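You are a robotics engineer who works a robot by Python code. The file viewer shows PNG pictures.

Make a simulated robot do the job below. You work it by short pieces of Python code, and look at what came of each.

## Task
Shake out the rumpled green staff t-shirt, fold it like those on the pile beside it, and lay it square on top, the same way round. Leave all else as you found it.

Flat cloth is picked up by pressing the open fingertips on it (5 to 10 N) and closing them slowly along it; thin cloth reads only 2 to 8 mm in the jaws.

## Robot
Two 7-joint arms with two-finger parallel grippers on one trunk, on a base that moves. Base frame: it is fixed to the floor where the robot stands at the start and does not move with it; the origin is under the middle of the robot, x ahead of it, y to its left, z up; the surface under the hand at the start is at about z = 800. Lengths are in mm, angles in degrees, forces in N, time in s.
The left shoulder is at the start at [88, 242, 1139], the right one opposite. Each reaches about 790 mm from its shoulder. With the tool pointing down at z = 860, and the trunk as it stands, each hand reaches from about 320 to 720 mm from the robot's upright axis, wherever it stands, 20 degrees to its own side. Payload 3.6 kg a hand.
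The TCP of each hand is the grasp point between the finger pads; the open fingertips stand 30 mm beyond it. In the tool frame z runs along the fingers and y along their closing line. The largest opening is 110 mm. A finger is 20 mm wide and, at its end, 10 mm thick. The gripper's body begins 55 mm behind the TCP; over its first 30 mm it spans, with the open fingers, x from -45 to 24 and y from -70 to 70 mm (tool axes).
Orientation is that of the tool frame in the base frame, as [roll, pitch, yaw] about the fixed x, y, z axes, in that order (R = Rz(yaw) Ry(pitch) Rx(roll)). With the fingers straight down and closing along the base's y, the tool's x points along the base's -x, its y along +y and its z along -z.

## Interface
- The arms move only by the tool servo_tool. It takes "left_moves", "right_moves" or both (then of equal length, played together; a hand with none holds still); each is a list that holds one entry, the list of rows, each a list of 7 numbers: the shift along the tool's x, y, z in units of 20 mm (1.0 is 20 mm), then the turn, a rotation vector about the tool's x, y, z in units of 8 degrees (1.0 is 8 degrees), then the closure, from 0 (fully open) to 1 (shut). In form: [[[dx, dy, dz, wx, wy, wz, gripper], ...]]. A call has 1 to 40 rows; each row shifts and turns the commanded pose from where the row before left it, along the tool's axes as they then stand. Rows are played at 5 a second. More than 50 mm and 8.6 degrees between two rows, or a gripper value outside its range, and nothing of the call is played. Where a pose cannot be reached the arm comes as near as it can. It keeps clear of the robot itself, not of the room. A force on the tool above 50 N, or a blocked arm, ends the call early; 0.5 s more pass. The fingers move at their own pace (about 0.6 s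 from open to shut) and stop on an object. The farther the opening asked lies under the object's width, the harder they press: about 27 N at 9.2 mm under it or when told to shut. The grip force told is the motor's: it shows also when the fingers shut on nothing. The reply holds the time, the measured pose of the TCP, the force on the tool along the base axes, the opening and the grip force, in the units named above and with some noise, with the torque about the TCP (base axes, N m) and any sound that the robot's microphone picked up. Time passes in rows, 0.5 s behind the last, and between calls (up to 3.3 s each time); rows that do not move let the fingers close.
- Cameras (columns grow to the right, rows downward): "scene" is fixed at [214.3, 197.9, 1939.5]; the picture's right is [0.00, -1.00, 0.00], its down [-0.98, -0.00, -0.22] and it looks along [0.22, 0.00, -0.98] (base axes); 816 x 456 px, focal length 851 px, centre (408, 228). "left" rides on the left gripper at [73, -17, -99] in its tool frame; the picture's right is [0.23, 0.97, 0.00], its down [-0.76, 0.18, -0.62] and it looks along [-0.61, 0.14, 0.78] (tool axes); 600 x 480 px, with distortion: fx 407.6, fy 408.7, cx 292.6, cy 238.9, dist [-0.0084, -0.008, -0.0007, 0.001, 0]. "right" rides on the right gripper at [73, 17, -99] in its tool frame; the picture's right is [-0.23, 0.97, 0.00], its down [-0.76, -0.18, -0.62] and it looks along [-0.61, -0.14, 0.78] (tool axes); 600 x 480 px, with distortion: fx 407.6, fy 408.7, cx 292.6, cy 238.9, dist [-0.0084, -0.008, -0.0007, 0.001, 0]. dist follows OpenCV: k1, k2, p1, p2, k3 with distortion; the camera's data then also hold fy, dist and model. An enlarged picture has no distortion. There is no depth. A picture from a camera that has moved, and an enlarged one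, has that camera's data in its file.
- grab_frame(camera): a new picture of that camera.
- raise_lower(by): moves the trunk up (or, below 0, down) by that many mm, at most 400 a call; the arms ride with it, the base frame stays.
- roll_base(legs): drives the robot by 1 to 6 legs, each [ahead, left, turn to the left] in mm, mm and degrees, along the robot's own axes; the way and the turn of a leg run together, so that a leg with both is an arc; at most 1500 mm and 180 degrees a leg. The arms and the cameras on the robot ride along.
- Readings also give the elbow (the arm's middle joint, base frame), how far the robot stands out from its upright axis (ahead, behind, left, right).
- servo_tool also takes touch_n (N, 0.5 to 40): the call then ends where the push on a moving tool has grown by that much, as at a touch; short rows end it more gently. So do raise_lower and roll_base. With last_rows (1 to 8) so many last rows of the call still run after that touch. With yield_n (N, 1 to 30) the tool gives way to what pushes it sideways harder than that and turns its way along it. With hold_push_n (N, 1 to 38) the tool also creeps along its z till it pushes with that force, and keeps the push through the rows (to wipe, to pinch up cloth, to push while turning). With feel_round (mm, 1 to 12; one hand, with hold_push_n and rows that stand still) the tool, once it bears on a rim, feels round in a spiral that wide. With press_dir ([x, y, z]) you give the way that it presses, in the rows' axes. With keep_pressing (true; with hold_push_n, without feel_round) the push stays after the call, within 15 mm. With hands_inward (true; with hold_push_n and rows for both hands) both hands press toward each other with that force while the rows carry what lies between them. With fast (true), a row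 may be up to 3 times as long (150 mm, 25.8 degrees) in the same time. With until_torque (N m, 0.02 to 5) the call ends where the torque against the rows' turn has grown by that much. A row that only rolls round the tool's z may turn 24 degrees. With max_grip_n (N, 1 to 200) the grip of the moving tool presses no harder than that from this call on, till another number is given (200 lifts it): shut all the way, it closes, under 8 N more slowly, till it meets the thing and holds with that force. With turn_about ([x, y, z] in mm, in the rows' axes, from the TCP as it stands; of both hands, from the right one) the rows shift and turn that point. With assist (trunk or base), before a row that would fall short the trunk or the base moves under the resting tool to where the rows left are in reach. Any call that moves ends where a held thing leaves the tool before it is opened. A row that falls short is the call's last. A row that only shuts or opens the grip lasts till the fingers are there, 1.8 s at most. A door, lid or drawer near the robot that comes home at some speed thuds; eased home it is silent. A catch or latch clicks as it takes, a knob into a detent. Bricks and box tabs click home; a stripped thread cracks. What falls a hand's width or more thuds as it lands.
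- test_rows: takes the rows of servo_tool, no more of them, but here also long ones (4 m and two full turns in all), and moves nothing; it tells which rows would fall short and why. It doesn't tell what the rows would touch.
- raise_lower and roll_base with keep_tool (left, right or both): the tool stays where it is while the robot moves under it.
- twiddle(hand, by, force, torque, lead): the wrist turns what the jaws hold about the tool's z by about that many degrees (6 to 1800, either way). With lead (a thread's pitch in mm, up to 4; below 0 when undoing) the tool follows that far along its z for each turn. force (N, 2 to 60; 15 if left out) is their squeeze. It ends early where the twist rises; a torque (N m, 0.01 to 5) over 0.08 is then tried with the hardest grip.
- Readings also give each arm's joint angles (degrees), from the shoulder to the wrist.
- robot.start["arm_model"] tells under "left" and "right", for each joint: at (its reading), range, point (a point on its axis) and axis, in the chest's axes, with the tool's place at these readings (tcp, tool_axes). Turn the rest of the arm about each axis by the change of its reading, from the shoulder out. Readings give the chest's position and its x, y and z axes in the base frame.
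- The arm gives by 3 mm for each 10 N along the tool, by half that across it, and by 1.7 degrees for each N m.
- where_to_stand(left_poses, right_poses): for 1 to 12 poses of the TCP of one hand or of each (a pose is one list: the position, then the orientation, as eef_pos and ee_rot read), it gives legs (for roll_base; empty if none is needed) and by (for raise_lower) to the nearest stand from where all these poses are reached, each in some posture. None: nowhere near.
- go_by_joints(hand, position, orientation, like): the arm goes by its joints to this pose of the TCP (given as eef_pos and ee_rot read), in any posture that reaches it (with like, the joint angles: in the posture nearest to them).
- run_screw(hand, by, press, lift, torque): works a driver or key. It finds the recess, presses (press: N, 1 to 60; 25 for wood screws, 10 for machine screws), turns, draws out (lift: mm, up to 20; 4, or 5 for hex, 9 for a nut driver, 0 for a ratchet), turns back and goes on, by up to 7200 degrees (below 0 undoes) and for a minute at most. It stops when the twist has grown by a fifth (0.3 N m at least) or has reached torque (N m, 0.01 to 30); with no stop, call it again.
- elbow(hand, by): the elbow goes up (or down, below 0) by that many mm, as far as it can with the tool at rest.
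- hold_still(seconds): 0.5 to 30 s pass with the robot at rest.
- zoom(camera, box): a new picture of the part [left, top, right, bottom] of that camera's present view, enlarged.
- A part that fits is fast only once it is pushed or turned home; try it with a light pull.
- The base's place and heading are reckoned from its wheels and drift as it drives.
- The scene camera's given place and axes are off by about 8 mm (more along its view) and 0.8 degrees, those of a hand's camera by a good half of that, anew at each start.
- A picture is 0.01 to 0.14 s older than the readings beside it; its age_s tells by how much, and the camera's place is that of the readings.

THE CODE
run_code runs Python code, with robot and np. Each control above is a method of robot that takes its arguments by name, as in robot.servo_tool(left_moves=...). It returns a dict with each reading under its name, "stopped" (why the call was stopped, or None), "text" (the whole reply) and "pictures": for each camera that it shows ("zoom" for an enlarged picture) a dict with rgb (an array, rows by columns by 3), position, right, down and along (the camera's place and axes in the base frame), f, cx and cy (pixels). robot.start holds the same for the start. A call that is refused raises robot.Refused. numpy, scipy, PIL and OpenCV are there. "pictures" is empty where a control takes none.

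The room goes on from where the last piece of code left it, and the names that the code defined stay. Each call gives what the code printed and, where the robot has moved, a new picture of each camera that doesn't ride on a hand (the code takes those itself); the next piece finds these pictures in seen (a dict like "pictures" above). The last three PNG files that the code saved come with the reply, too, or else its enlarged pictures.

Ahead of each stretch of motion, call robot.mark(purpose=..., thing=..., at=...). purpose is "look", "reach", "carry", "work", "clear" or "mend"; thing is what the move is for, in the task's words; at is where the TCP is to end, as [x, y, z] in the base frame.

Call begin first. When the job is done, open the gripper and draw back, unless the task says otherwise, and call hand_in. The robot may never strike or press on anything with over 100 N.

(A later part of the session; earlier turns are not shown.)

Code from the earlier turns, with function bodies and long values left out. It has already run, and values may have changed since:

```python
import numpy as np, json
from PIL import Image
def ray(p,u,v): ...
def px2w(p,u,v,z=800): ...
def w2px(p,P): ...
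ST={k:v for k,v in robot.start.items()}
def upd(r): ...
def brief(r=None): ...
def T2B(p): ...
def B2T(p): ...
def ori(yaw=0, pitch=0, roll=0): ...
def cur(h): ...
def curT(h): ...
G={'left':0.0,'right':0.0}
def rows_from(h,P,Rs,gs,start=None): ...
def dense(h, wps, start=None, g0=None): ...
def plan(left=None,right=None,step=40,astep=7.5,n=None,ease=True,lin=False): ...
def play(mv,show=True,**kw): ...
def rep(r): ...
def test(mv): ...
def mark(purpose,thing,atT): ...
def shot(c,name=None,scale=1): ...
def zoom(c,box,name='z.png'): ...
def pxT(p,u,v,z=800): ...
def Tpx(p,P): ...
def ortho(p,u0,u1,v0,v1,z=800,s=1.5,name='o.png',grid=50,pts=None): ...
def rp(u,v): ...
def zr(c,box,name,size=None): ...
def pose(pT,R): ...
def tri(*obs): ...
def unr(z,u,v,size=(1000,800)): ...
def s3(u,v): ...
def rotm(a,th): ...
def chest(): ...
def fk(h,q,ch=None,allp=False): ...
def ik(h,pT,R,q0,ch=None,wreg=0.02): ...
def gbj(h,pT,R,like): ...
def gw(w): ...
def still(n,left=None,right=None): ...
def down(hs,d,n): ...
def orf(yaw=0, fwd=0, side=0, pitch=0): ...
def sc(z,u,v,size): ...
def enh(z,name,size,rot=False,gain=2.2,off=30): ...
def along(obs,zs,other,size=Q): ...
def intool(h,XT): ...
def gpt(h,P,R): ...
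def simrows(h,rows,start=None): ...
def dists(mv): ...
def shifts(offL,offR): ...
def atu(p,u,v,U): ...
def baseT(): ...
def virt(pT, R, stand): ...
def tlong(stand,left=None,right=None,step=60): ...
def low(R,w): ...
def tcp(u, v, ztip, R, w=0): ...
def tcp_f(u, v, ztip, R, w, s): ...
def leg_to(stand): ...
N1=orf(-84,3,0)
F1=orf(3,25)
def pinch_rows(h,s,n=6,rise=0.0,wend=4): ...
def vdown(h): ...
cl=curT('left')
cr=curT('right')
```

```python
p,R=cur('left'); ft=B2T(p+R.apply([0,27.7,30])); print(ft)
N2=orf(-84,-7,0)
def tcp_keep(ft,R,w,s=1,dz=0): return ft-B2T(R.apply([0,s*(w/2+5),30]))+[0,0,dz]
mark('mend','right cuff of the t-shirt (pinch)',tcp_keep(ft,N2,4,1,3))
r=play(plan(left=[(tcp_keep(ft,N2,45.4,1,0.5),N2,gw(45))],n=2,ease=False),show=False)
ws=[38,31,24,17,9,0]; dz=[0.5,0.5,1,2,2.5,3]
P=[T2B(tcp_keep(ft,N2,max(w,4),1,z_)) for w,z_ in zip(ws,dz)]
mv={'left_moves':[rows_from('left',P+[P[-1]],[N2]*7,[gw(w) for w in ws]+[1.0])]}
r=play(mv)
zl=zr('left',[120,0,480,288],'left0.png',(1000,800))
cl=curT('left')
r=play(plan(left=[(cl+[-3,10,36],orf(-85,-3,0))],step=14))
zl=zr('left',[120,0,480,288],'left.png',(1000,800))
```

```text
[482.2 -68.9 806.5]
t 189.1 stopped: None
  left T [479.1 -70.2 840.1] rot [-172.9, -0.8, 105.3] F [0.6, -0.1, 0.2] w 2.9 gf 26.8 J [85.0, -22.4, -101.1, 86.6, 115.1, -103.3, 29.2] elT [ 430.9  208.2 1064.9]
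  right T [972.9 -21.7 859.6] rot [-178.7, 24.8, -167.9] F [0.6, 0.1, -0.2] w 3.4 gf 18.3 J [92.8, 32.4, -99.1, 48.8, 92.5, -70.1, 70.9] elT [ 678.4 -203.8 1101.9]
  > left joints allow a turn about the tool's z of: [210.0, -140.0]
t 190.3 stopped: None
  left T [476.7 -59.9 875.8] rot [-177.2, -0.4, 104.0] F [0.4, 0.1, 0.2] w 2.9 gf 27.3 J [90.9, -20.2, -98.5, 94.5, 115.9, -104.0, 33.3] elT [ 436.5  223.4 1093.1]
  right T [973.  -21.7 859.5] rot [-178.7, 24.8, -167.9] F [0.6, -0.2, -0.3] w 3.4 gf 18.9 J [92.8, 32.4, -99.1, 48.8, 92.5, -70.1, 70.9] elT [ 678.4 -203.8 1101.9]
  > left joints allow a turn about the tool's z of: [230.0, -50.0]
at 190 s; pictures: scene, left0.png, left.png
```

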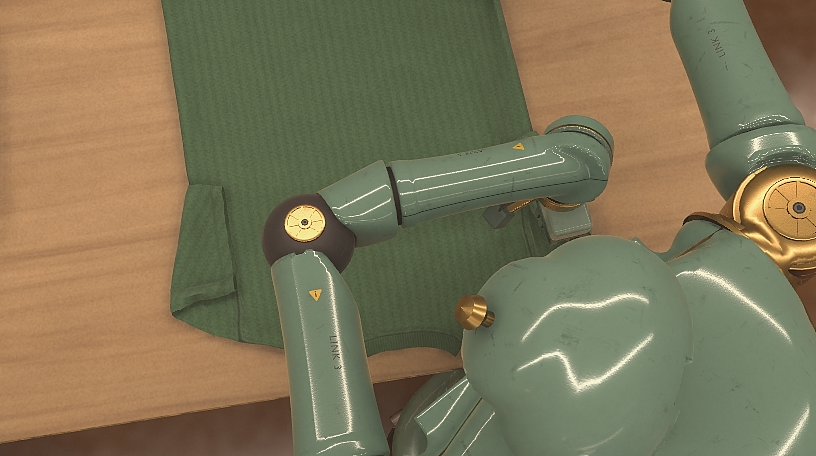

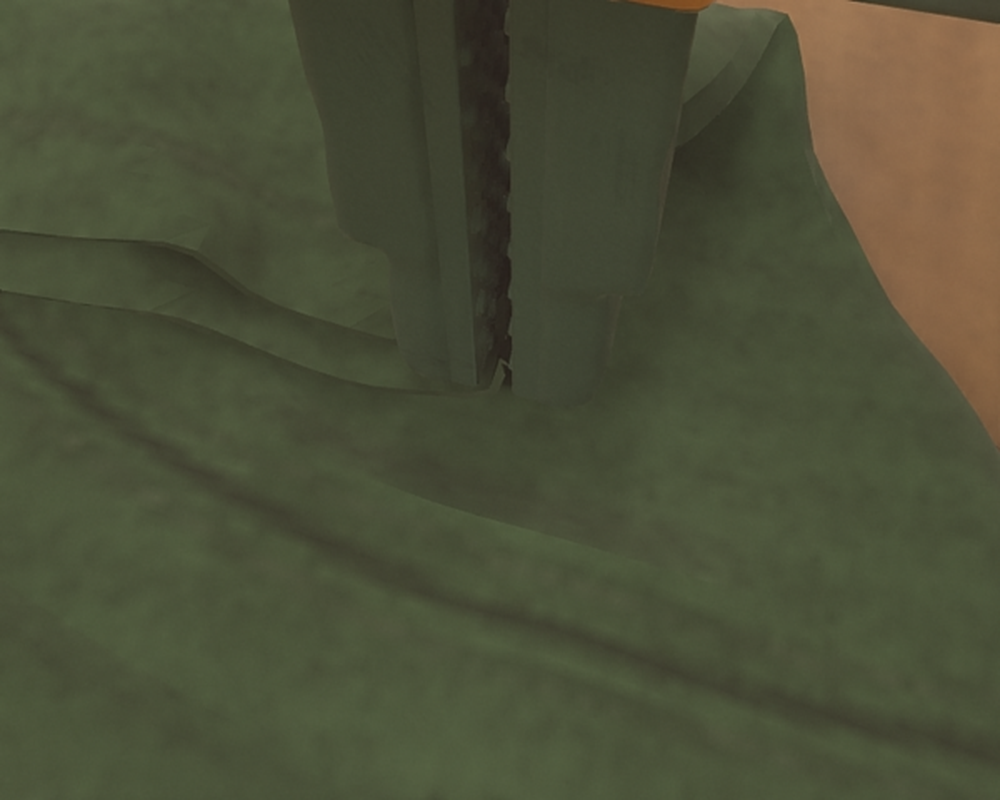

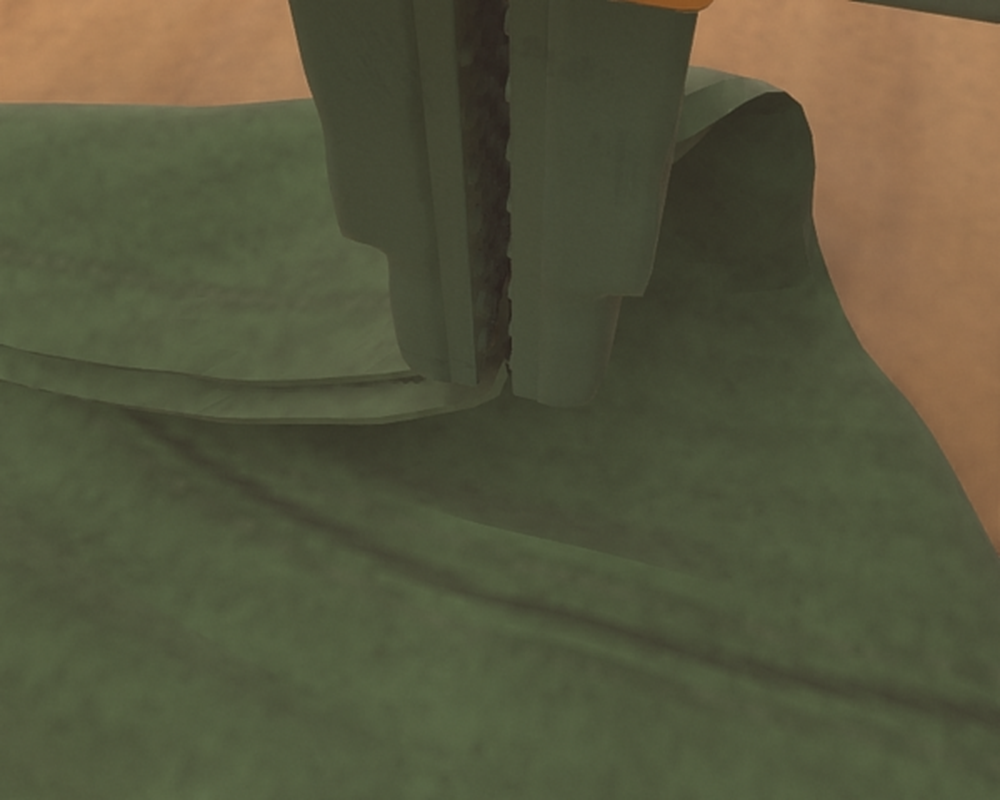

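```python
La_=orf(-98,0,0);Lc=orf(-112,0,0);Ld=orf(-120,0,0)
Fa=orf(3,28,3);Fb=orf(3,32,6);Fc=orf(3,36,8)
lw=[(tcp(478,35,885,La_),La_),(tcp(474,145,893,Lc),Lc),(tcp(471,235,850,Ld),Ld)]
rw=[(tcp(984,15,852,Fa),Fa),(tcp(982,68,860,Fb),Fb),(tcp(980,112,840,Fc),Fc)]
mv=plan(left=lw,right=rw,step=22,astep=4); t=test(mv)
if 'every row' in t['text']:
    mark('work','right side of the t-shirt (fold it in)',lw[-1][0])
    r=play(mv)
    La=shot('left','');Ra=shot('right','');Sx=shot('scene','')
    Image.fromarray(La['rgb'][::-1,::-1]).save('left.png');Image.fromarray(Ra['rgb'][::-1,::-1]).save('right.png')
    ortho(Sx,250,900,-200,550,z=806,s=1.6,name='o.png')
```

```text
16 rows: every row is in reach
t 194.4 stopped: None
  left T [470.8 235.9 879.2] rot [-179.9, 0.3, 68.8] F [0.8, -0.1, -0.1] w 2.9 gf 27.5 J [81.2, 32.5, -83.5, 119.5, 112.7, -115.8, -26.1] elT [ 284.9  457.  1056. ]
  right T [961.4 108.9 870.9] rot [172.5, 36.3, -172.5] F [0.6, 0.0, -0.1] w 3.4 gf 18.8 J [91.7, 17.3, -99.2, 41.7, 77.6, -60.5, 84.6] elT [ 662.7 -124.3 1092.9]
  > left joints allow a turn about the tool's z of: [170.0, -210.0]
  > right joints allow a turn about the tool's z of: [90.0, -250.0]
at 194 s; pictures: scene, left.png, right.png, o.png
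```

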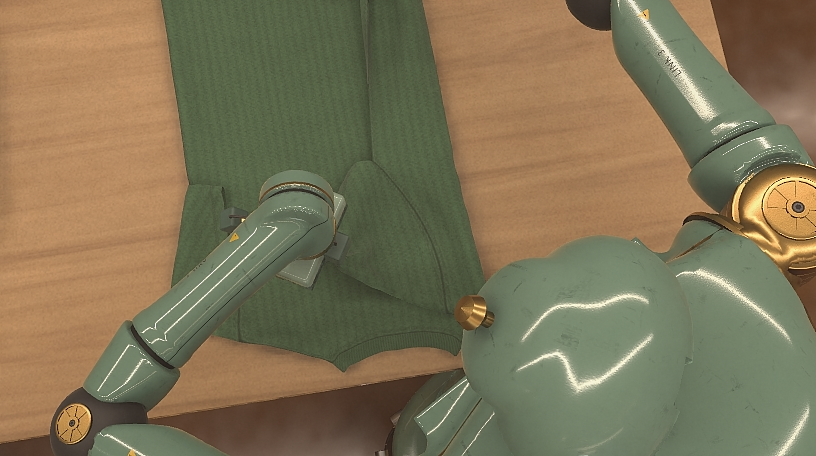

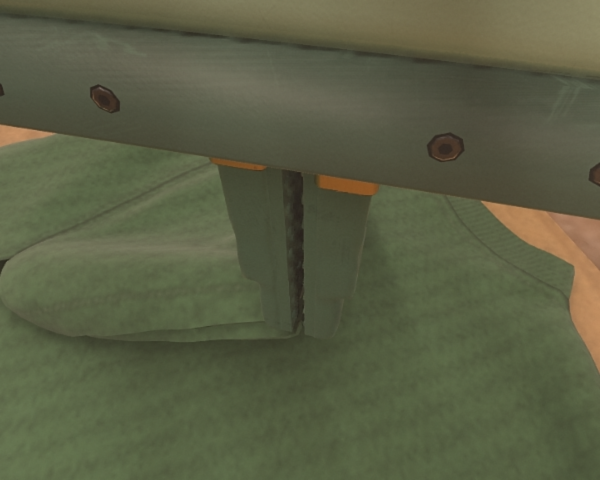

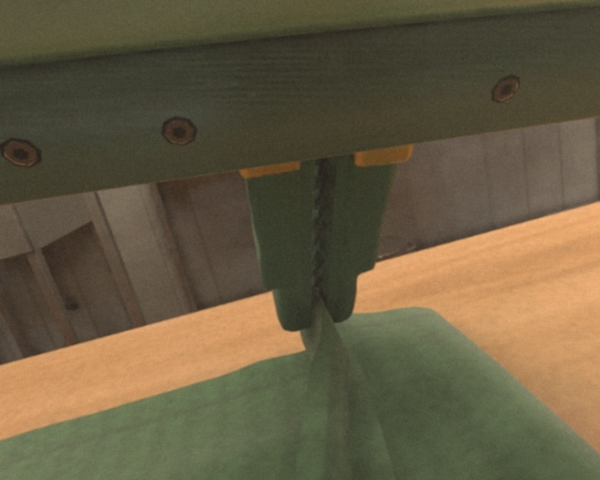

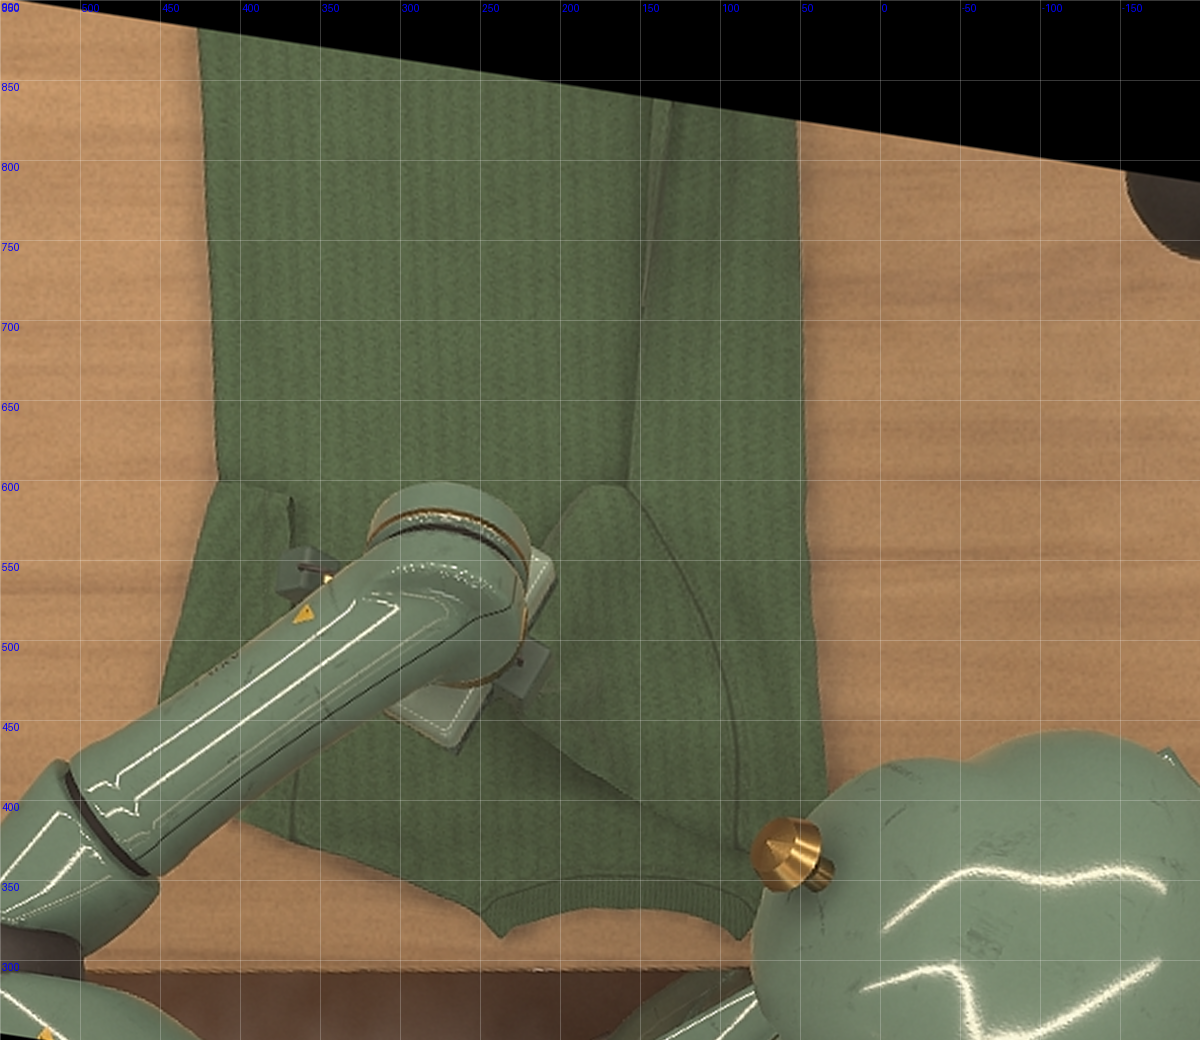

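```python
print([pxT(Ra,599-a,479-b,807) for a,b in((440,313),(520,378),(595,440))])
Fd=orf(3,37,4)
lw=[(tcp(469,238,820,Ld),Ld,1.0)]; rw=[(tcp(980,119,824,Fd),Fd,1.0)]
r=play(plan(left=lw,right=rw,step=12),show=False)
lw2=[(tcp(469,238,822,Ld),Ld,gw(30)),(tcp(469,240,832,Ld),Ld,gw(45))]
rw2=[(tcp(980,134,824,Fd,30),Fd,gw(30)),(tcp(980,158,826,Fd,40),Fd,gw(45))]
mark('clear','right side of the t-shirt',rw2[-1][0])
r=play(plan(left=lw2,right=rw2,n=5,ease=False))
La=shot('left','');Ra=shot('right','')
Image.fromarray(La['rgb'][::-1,::-1]).resize((900,720),Image.LANCZOS).save('left.png');Image.fromarray(Ra['rgb'][::-1,::-1]).resize((900,720),Image.LANCZOS).save('right.png')
```

```text
[array([1010.7,   51.5,  807. ]), array([955.6,  48.1, 807. ]), array([924.9,  46.4, 807. ])]
t 196.7 stopped: None
  left T [469.  238.3 853.9] rot [179.9, 0.2, 69.0] F [0.8, 0.1, 0.1] w 34.9 gf 0.1 J [77.3, 33.1, -83.9, 118.6, 107.3, -113.9, -28.4] elT [ 276.7  455.4 1038. ]
  right T [961.7 133.1 854.9] rot [177.1, 36.9, -170.1] F [0.9, -0.2, 0.0] w 35.1 gf 0.0 J [88.0, 0.4, -96.1, 11.9, 80.4, -56.6, 68.4] elT [ 618.9  -43.4 1074. ]
  > right hand out of reach, approached as far as the arm can: row 3 (row 3: the arm is stretched; short by 7.0 mm and 0.0 degrees)
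  > left joints allow a turn about the tool's z of: [150.0, -210.0]
  > right joints allow a turn about the tool's z of: [110.0, -240.0]
at 197 s; pictures: scene, left.png, right.png
```

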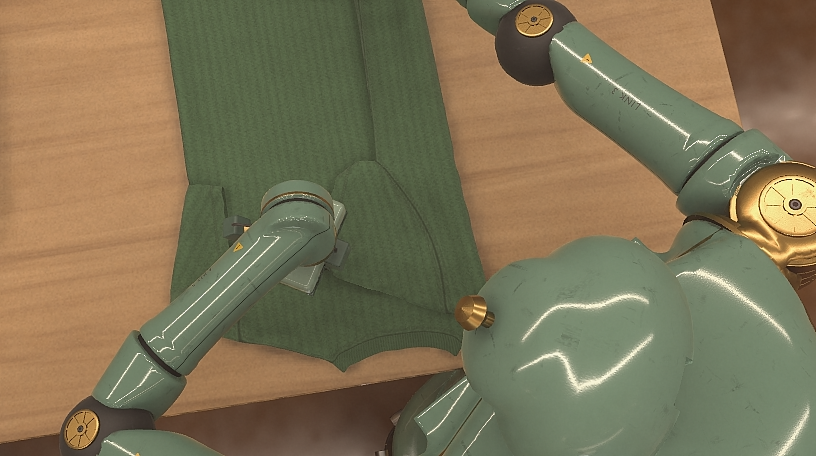

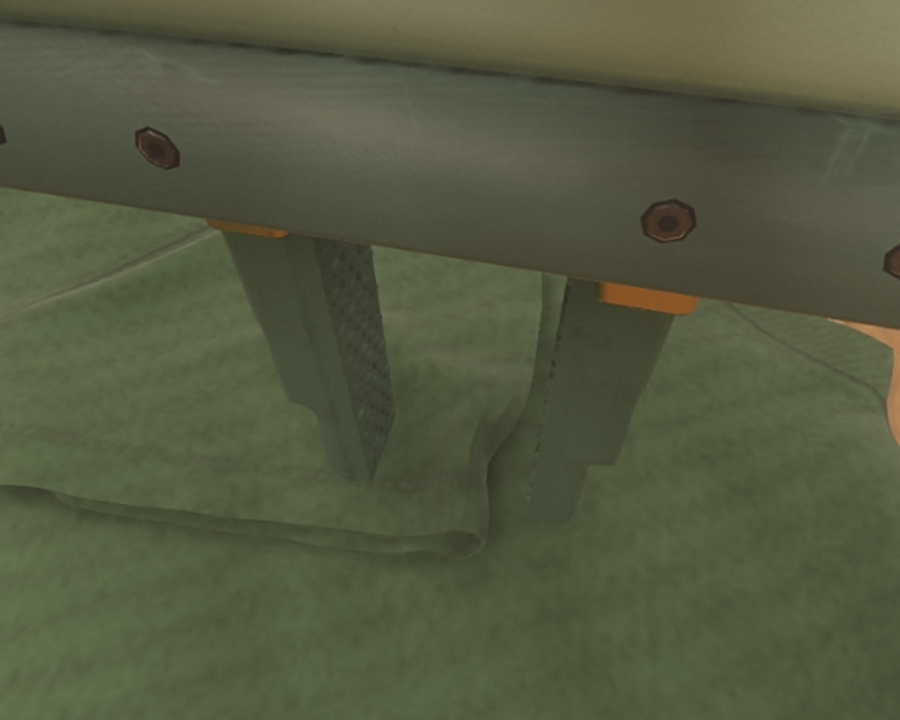

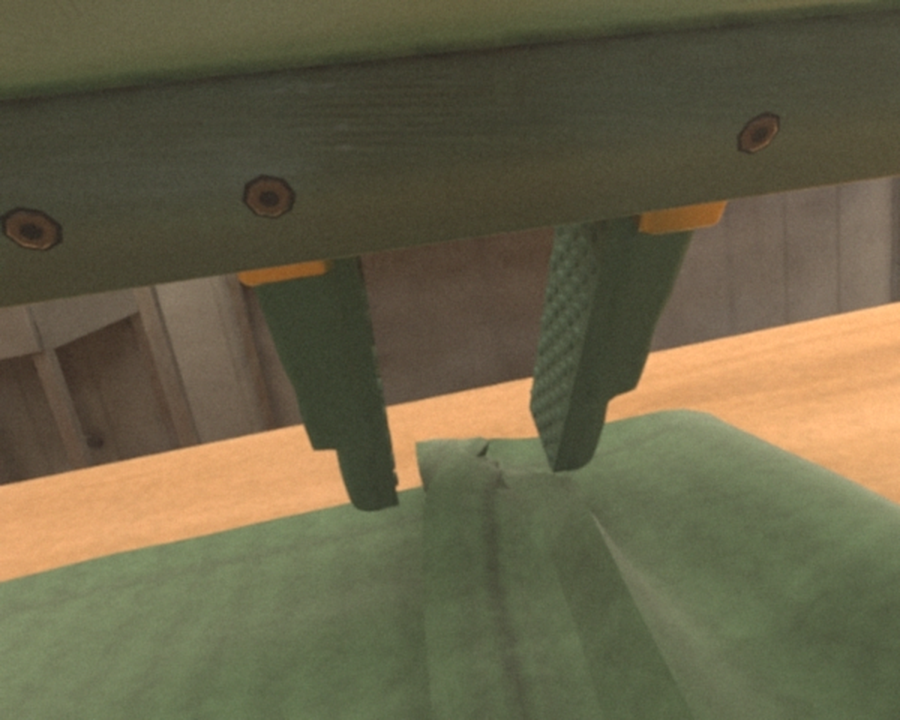

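```python
G['right']=gw(35);G['left']=gw(35)
lw=[([470,240,895],Ld,gw(45)),([520,270,970],orf(-60,5,0),gw(50))]
rw=[([945,125,890],orf(3,35,3),gw(45)),([760,110,970],orf(35,12,0),gw(50))]
mv=plan(left=lw,right=rw,step=42); t=test(mv)
mark('clear','right side of the t-shirt',[760,110,970])
r=play(mv)
for stand in [(165,365,-28),(160,365,-28),(165,380,-30),(150,370,-30)]:
    F1=orf(3,25);F2=orf(3,32,-5);F3=orf(3,36,-6)
    far=[(tcp(985,415,880,F1),F1)]*2+[(tcp(985,415,801,F1),F1),(tcp(988,325,880,F2),F2),(tcp(992,225,815,F3),F3)]
    N1=orf(90,-7,0);N3=orf(125,0,0)
    near=[([520,200,950],orf(50,0,0)),(tcp(455,382,870,N1),N1),(tcp(455,382,805,N1),N1),([475,230,930],orf(108,0,0)),([490,80,845],N3)]
    t=tlong(stand,left=far,right=near); print(stand,[x[:110] for x in t.split('\n')])
```

```text
11 rows: every row is in reach
t 199.5 stopped: None
  left T [520.4 269.9 970.4] rot [175.7, 2.4, 128.9] F [0.2, -0.3, 0.2] w 48.4 gf 0.0 J [100.3, 33.6, -86.6, 112.6, 122.3, -109.4, 24.3] elT [ 293.7  467.8 1144.1]
  right T [759.9 111.3 969.3] rot [-172.8, 10.0, -135.7] F [0.5, 0.3, -0.1] w 48.1 gf 0.0 J [107.4, 27.1, -98.1, 85.5, 116.1, -102.9, 86.0] elT [ 677.3 -174.1 1174.9]
  > left joints allow a turn about the tool's z of: [230.0, -190.0]
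  > right joints allow a turn about the tool's z of: [110.0, -270.0]
(165, 365, -28) ['every row is in reach']
(160, 365, -28) ['left hand would fall short: row 5 (row 5: the arm is stretched; short by 7.0 mm and 0.0 degrees; the last pose']
(165, 380, -30) ['every row is in reach']
(150, 370, -30) ['left hand would fall short: row 5 (row 5: the arm is stretched; short by 11.0 mm and 0.0 degrees; the last pos']
at 200 s; pictures: scene
```

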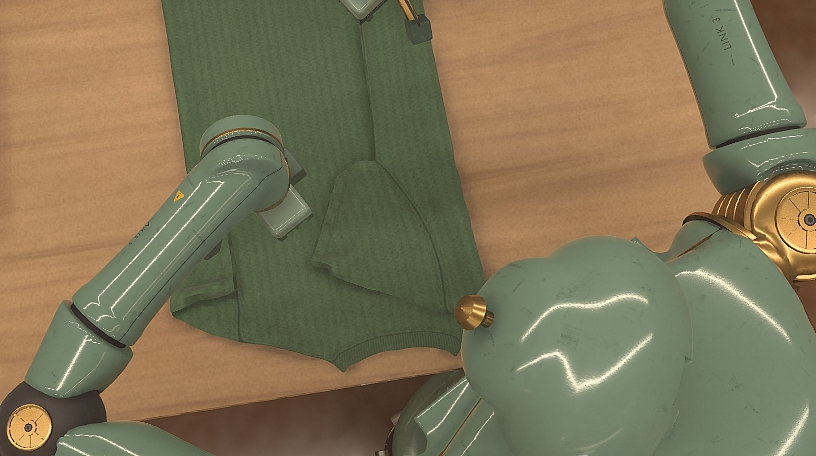

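```python
mark('reach','left cuff and hem corner of the t-shirt',[462,338,895])
r=upd(robot.roll_base(legs=[leg_to((172,378,-30))])); rep(r); print(baseT())
F1=orf(3,22)
lw=[([760,370,955],orf(-55,14),gw(50)),([932,412,900],F1,gw(48))]
rw=[([580,100,955],orf(32,5,0),gw(50)),([462,338,895],orf(88,0,4),gw(50))]
mv=plan(left=lw,right=rw,step=42); t=test(mv)
if 'every row' in t['text']:
    r=play(mv)
    La=shot('left','');Ra=shot('right','')
    zrr=zr('right',[120,0,480,288],'right.png',(1000,800))
    ortho(Ra,390,620,290,490,z=806,s=4.5,name='o.png',grid=20)
    ortho(La,880,1060,290,490,z=804,s=4.5,name='o2.png',grid=20)
```

```text
t 202.9 stopped: None
  left T [622.4 243.9 969.8] rot [175.6, 2.4, 68.5] F [0.2, -0.4, 0.0] w 48.4 gf 0.1 J [100.2, 33.7, -86.6, 112.8, 122.2, -109.3, 24.3] elT [ 681.7  538.9 1144. ]
  right T [603.3 -43.5 969.2] rot [-172.8, 10.0, 163.9] F [0.0, -0.6, -0.2] w 48.1 gf 0.1 J [107.4, 27.1, -98.0, 85.4, 116.2, -102.9, 86.0] elT [ 314.1 -113.7 1175.1]
(np.float64(170.5063378121577), np.float64(386.7889460233919), -30.6)
18 rows: every row is in reach
t 207.0 stopped: None
  left T [932.3 411.2 900.5] rot [-178.8, 21.8, -167.9] F [0.5, -0.1, 0.4] w 48.4 gf 0.1 J [93.7, 49.7, -91.4, 73.4, 92.8, -83.2, 85.7] elT [ 671.3  626.7 1117.2]
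  right T [461.4 337.8 895.3] rot [179.8, 3.8, -83.1] F [-0.1, -0.8, 0.5] w 48.1 gf 0.0 J [89.5, -7.0, -94.0, 110.0, 112.6, -106.0, 32.4] elT [ 416.4   39.2 1083.9]
  > left joints allow a turn about the tool's z of: [250.0, -80.0]
  > right joints allow a turn about the tool's z of: [40.0, -230.0]
at 207 s; pictures: scene, right.png, o.png, o2.png
```

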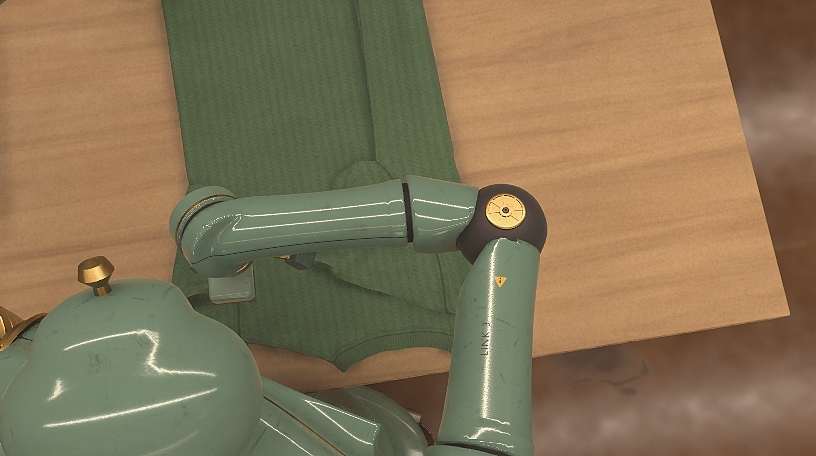

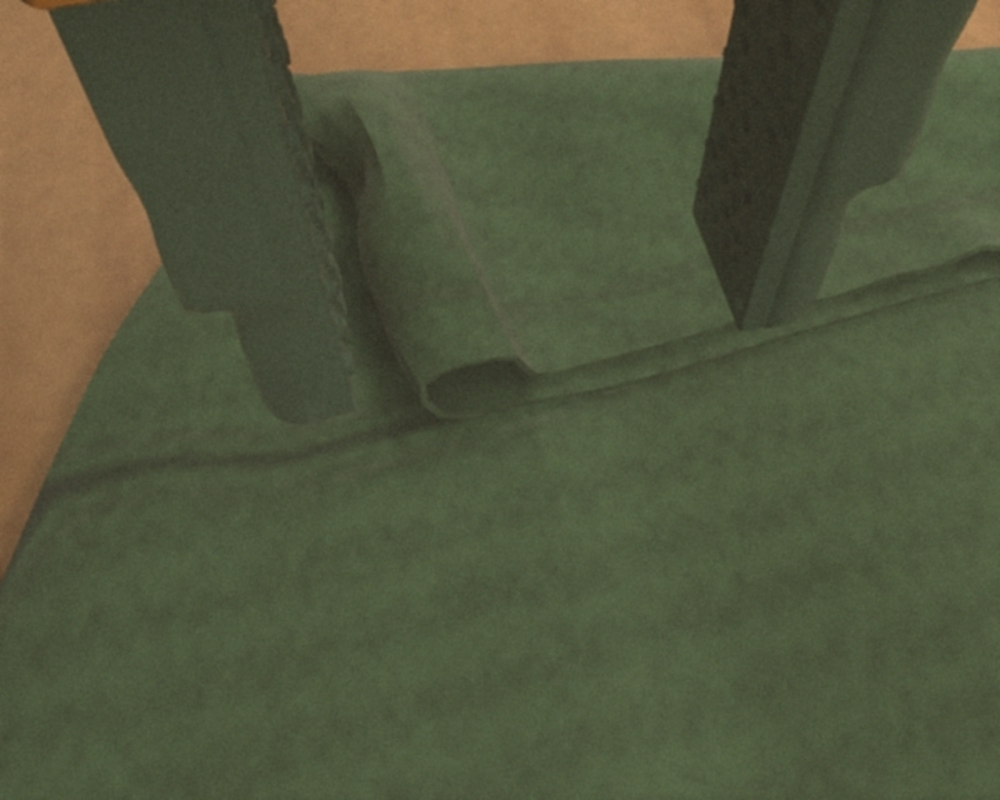

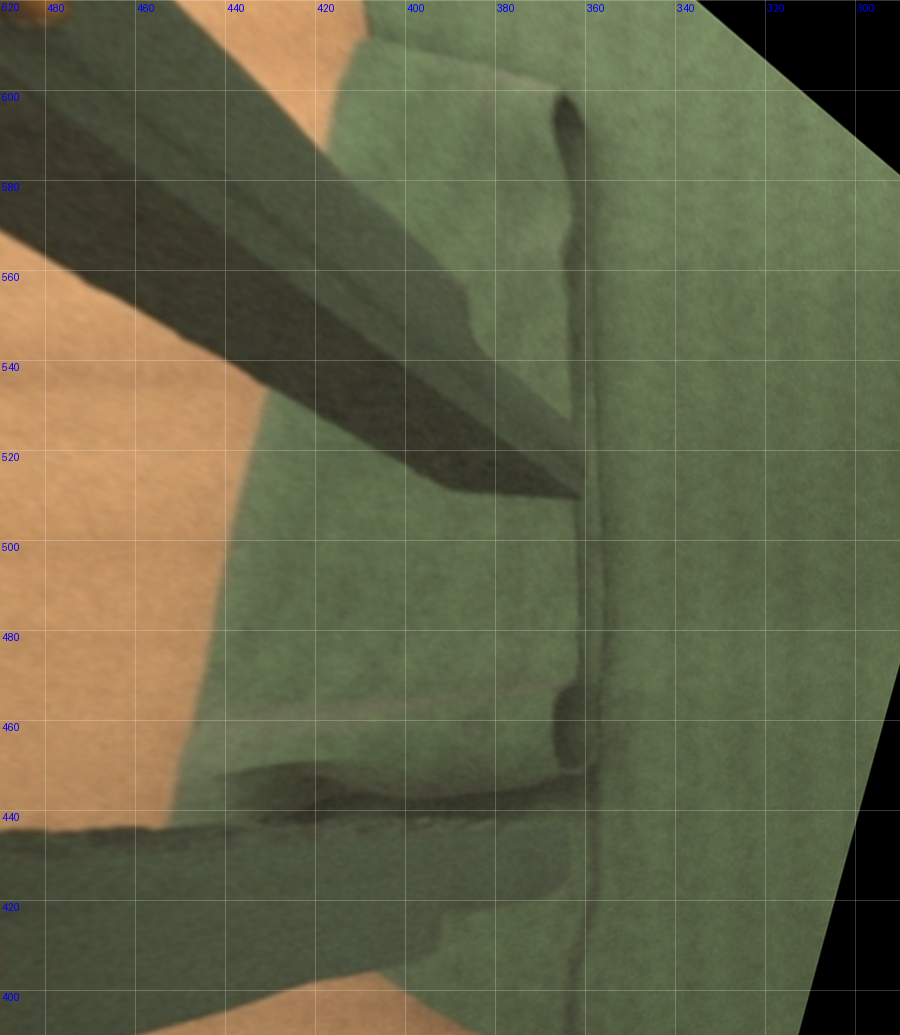

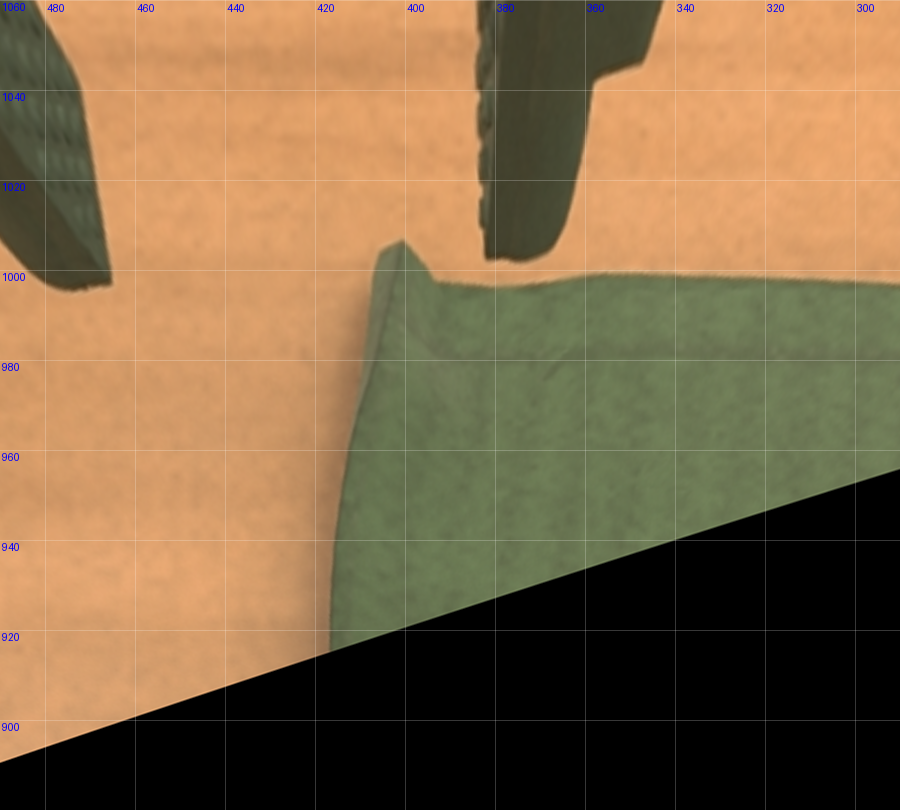

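```python
Sx=shot('scene',''); print('right cuff corner',pxT(Sx,312,263,808))
N1=orf(90,-7,0);F1=orf(3,25)
pr=tcp(464,371,818,N1,46); pl=tcp(982,401,814,F1,42)
mv=plan(right=[(pr+[0,-8,25],N1,gw(46)),(pr,N1,gw(46))],left=[(pl+[-12,0,25],F1,gw(42)),(pl,F1,gw(42))],step=22); t=test(mv)
if 'every row' in t['text']:
    mark('reach','left cuff and hem corner of the t-shirt',pr-[0,0,8])
    r=play(mv)
    r=play(down(['left'],24,12),touch_n=2.5); print('L tip z',curT('left')[2]+low(cur('left')[1],42))
    r=play(down(['right'],21,14),touch_n=2); print('R tip z',curT('right')[2]+low(cur('right')[1],46))
    print(ST['right_wrist_torque'])
    zl=zr('left',[120,60,480,300],'left.png',(1000,800));zrr=zr('right',[120,0,480,288],'right.png',(1000,800))
```

```text
right cuff corner [463.6 259.  808. ]
5 rows: every row is in reach
t 208.6 stopped: None
  left T [968.9 401.4 846.3] rot [-178.5, 24.9, -167.7] F [0.5, -0.4, 0.2] w 41.2 gf 0.0 J [87.3, 41.5, -90.3, 57.2, 85.8, -71.4, 76.9] elT [ 674.9  585.4 1086.1]
  right T [467.5 371.2 851.6] rot [173.1, 0.1, -80.9] F [0.0, -0.9, 0.1] w 45.2 gf 0.1 J [85.1, -16.1, -98.7, 95.0, 115.5, -106.7, 25.7] elT [ 423.4   90.  1062.9]
  > left joints allow a turn about the tool's z of: [250.0, -90.0]
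  > right joints allow a turn about the tool's z of: [160.0, -220.0]
t 211.0 stopped: stopped in row 9 (left hand): the force on the tool changed by as much as was asked; the commanded pose now lies on the row's line, as far along as the tool got
  left T [969.8 400.8 833.5] rot [-178.5, 24.9, -167.6] F [0.4, -0.3, 1.1] w 41.2 gf 0.0 J [85.8, 40.4, -90.0, 55.1, 84.9, -69.6, 75.8] elT [ 674.   579.9 1078.8]
  right T [467.2 371.3 851.7] rot [173.1, 0.1, -80.9] F [-0.4, -0.9, 0.0] w 45.2 gf 0.1 J [85.1, -16.1, -98.7, 95.1, 115.5, -106.7, 25.8] elT [ 423.4   90.  1062.9]
  > left joints allow a turn about the tool's z of: [240.0, -90.0]
  > stopped in row 9 (left hand): the force on the tool changed by as much as was asked; the commanded pose now lies on the row's line, as far along as the tool got
L tip z 801.3515931049469
t 213.3 stopped: stopped in row 9 (right hand): the force on the tool changed by as much as was asked; the commanded pose now lies on the row's line, as far along as the tool got
  left T [969.5 401.7 833.3] rot [-178.4, 24.9, -167.6] F [0.9, -0.7, 2.1] w 41.2 gf 0.1 J [85.8, 40.7, -90.0, 55.4, 84.8, -69.5, 75.9] elT [ 673.2  581.  1079.1]
  right T [467.6 371.2 841. ] rot [173.2, 0.1, -80.9] F [-0.2, -0.4, 1.3] w 45.2 gf 0.1 J [83.8, -16.1, -99.6, 94.3, 113.8, -105.9, 24.9] elT [ 421.3   91.  1056.1]
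  > right joints allow a turn about the tool's z of: [160.0, -220.0]
  > stopped in row 9 (right hand): the force on the tool changed by as much as was asked; the commanded pose now lies on the row's line, as far along as the tool got
R tip z 807.2863018414114
[0.04, -0.1, 0.0]
at 213 s; pictures: scene, left.png, right.png
```

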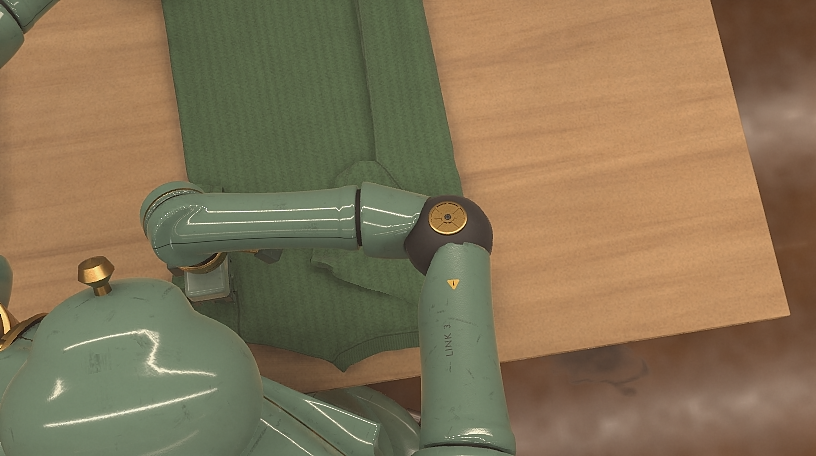

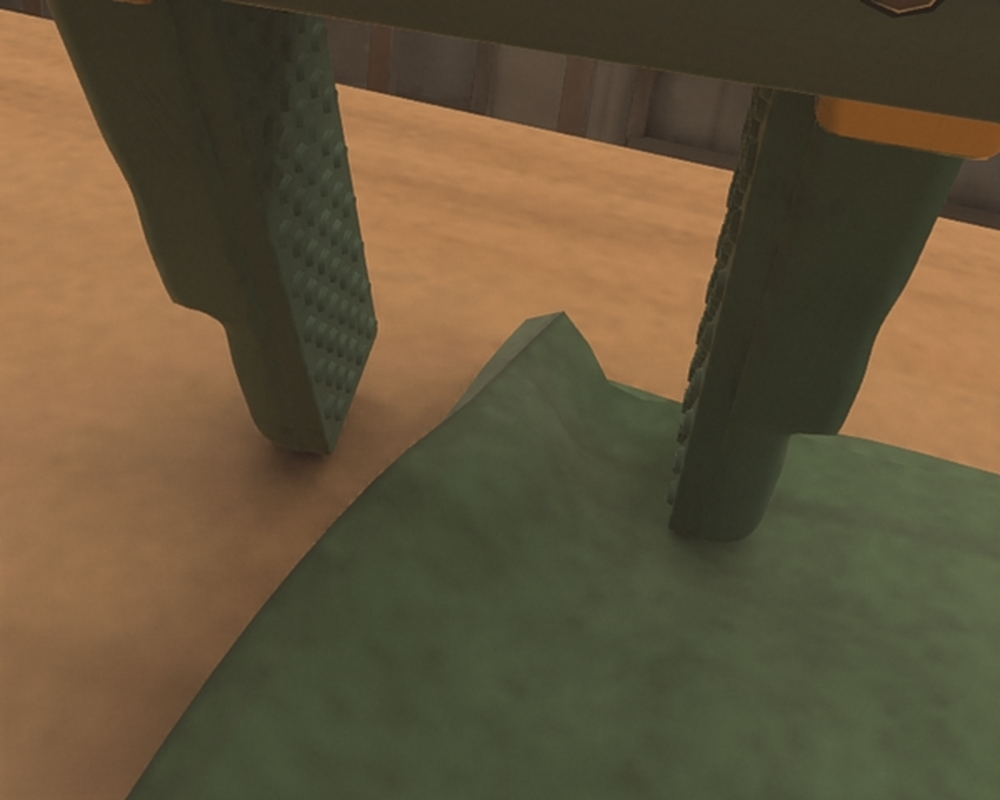

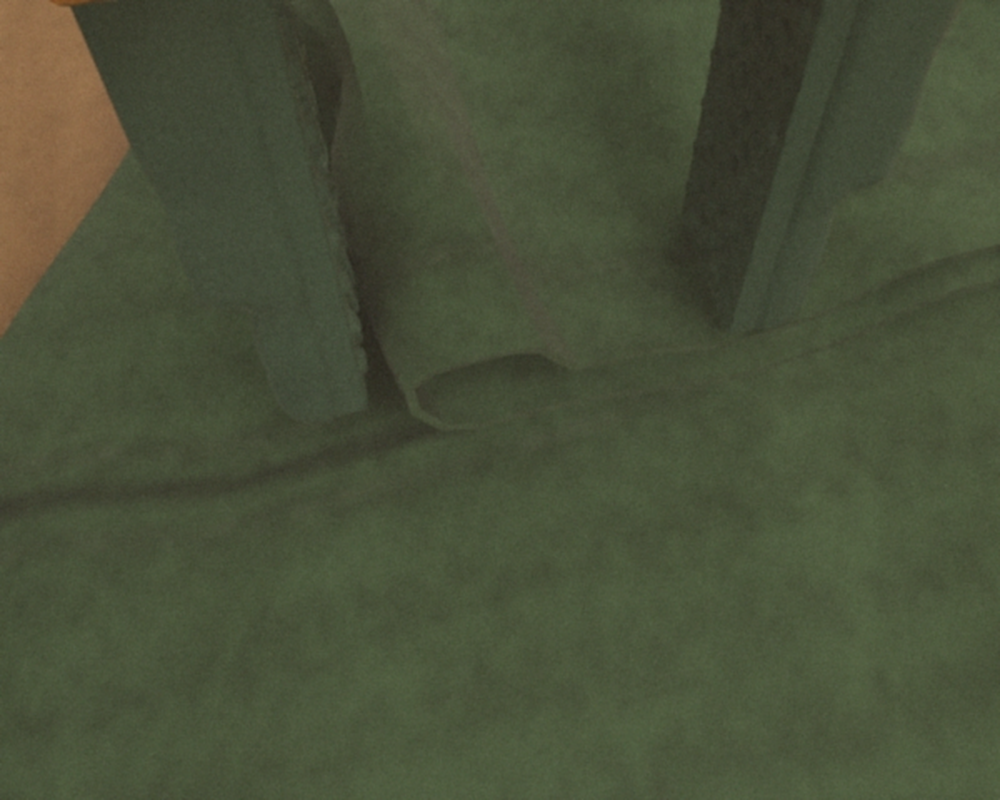

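```python
mark('work','left hem corner of the t-shirt (pinch)',curT('left')+[0,-18,0])
r=play(pinch_rows('left',-1),hold_push_n=5,press_dir=vdown('left'))
p,R=cur('right'); ft=B2T(p+R.apply([0,-27.6,30])); print(ft)
N2=orf(90,-4,0)
ws=[45,38,31,24,17,9,0]; dz=[0,0,0,0.3,0.8,1.5,2]
P=[T2B(tcp_keep(ft,N2,max(w,4),-1,z_)) for w,z_ in zip(ws,dz)]
mark('work','left cuff of the t-shirt (pinch)',B2T(P[-1]))
r=play({'right_moves':[rows_from('right',P+[P[-1]],[N2]*8,[gw(w) for w in ws]+[1.0])]})
cl=curT('left');cr=curT('right')
mark('work','left side of the t-shirt (fold it in)',[490,100,850])
r=play(plan(right=[(cr+[-3,-10,36],orf(91,-2,0))],left=[(cl+[0,-3,20],F1)],step=14))
zl=zr('left',[120,60,480,300],'left.png',(1000,800));zrr=zr('right',[120,0,480,288],'right.png',(1000,800))
```

```text
t 215.0 stopped: None
  left T [970.7 383.8 833.5] rot [-178.4, 25.0, -167.5] F [-0.5, 1.2, 6.2] w 2.5 gf 24.9 J [85.8, 37.3, -89.6, 52.1, 84.8, -70.0, 75.9] elT [ 674.5  563.3 1077. ]
  right T [467.2 371.4 841.1] rot [173.2, 0.1, -80.9] F [0.3, -0.5, 1.0] w 45.2 gf 0.4 J [83.8, -16.1, -99.7, 94.3, 113.8, -105.9, 24.9] elT [ 421.3   91.  1056.1]
  > left joints allow a turn about the tool's z of: [240.0, -90.0]
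[491.1 371.5 808. ]
t 217.2 stopped: None
  left T [970.7 383.6 833.5] rot [-178.4, 25.0, -167.5] F [-0.2, 1.3, 6.0] w 2.5 gf 25.0 J [85.8, 37.3, -89.6, 52.1, 84.8, -69.9, 75.9] elT [ 674.5  563.3 1077. ]
  right T [486.2 371.5 840.3] rot [175.8, 0.0, -80.9] F [-0.2, -0.7, 0.6] w 4.0 gf 27.1 J [83.8, -16.7, -99.2, 91.7, 111.3, -105.5, 22.7] elT [ 422.1   94.  1056. ]
  > right joints allow a turn about the tool's z of: [160.0, -210.0]
t 218.6 stopped: None
  left T [970.5 380.4 851.5] rot [-178.3, 24.9, -167.5] F [0.6, -0.1, 0.3] w 2.5 gf 24.7 J [87.4, 38.1, -89.0, 54.1, 85.7, -72.8, 77.2] elT [ 676.1  566.3 1085. ]
  right T [483.9 361.4 875.8] rot [177.9, 0.2, -80.3] F [0.2, -0.8, -0.1] w 4.0 gf 26.6 J [89.2, -14.5, -96.7, 97.9, 114.4, -106.5, 25.8] elT [ 425.7   79.2 1083. ]
  > left joints allow a turn about the tool's z of: [250.0, -90.0]
  > right joints allow a turn about the tool's z of: [160.0, -220.0]
at 219 s; pictures: scene, left.png, right.png
```

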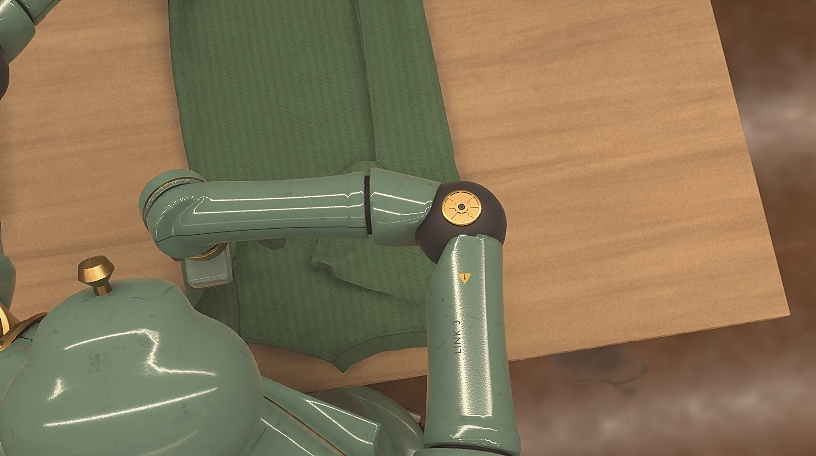

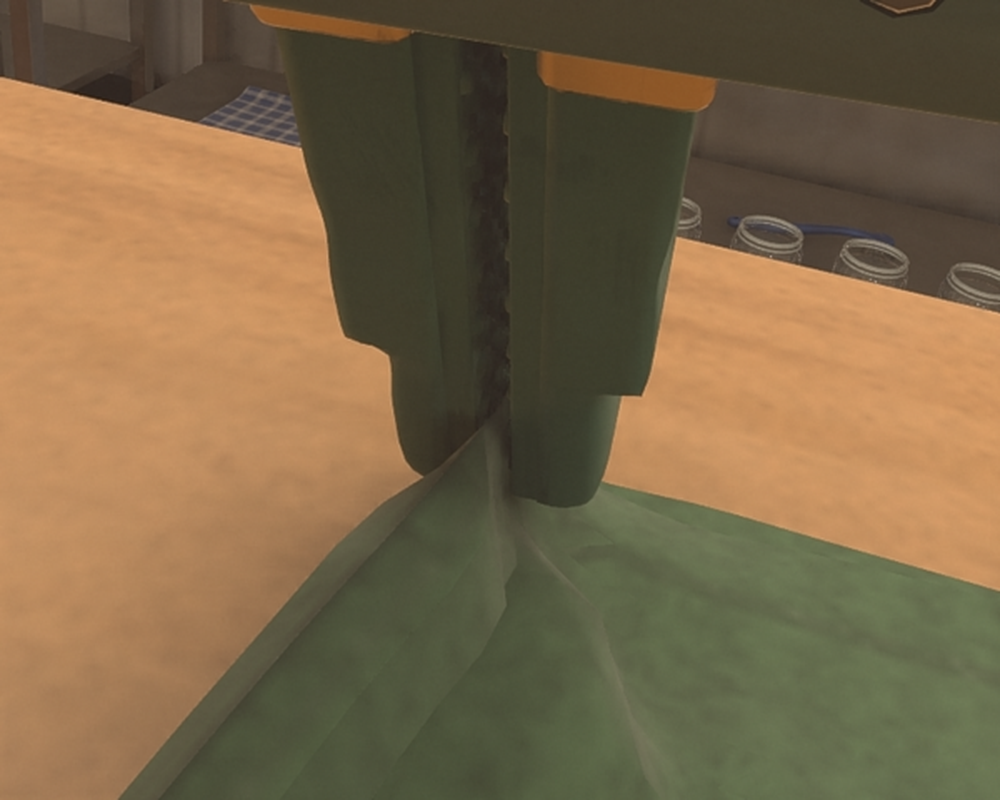

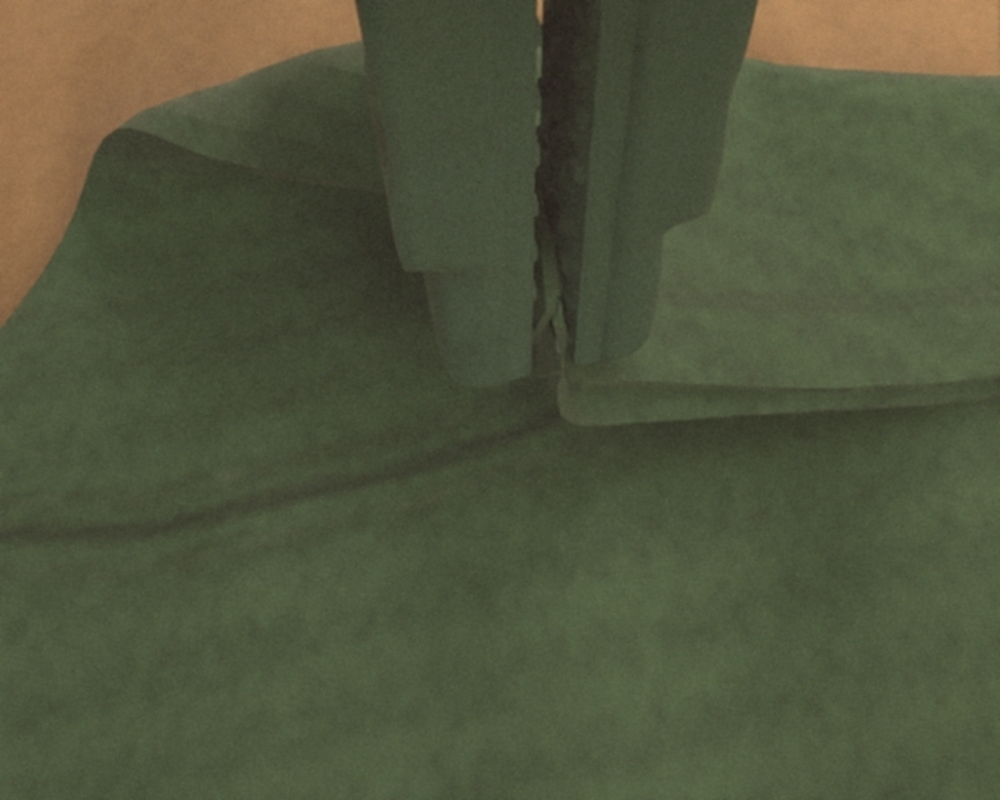

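```python
Ra_=orf(103,0,0);Rc=orf(115,0,0);Rd=orf(123,0,0)
Fa=orf(3,28,-3);Fb=orf(3,32,-6);Fc=orf(3,36,-7)
rw=[(tcp(486,285,887,Ra_),Ra_),(tcp(493,195,895,Rc),Rc),(tcp(499,120,855,Rd),Rd)]
lw=[(tcp(984,348,845,Fa),Fa),(tcp(986,308,852,Fb),Fb),(tcp(988,272,835,Fc),Fc)]
mv=plan(left=lw,right=rw,step=22,astep=4); t=test(mv)
if 'every row' in t['text']:
    mark('work','left side of the t-shirt (fold it in)',rw[-1][0])
    r=play(mv)
    La=shot('left','');Ra=shot('right','');Sx=shot('scene','')
    Image.fromarray(La['rgb'][::-1,::-1]).save('left.png');Image.fromarray(Ra['rgb'][::-1,::-1]).save('right.png')
    ortho(Sx,250,900,-100,500,z=806,s=1.6,name='o.png')
```

```text
13 rows: every row is in reach
t 222.2 stopped: None
  left T [970.4 274.7 865.2] rot [-169.8, 35.3, -163.0] F [0.3, -0.2, 0.1] w 2.5 gf 24.7 J [87.5, 27.1, -89.4, 50.9, 70.6, -64.8, 90.0] elT [ 671.5  506.3 1079. ]
  right T [499.2 120.2 886.1] rot [-179.8, -0.1, -47.9] F [0.5, -0.5, -0.4] w 3.8 gf 27.2 J [82.2, 25.1, -82.6, 112.9, 113.8, -117.7, -28.0] elT [ 312. -100. 1055.]
  > left joints allow a turn about the tool's z of: [260.0, -80.0]
  > right joints allow a turn about the tool's z of: [210.0, -160.0]
at 222 s; pictures: scene, left.png, right.png, o.png
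```

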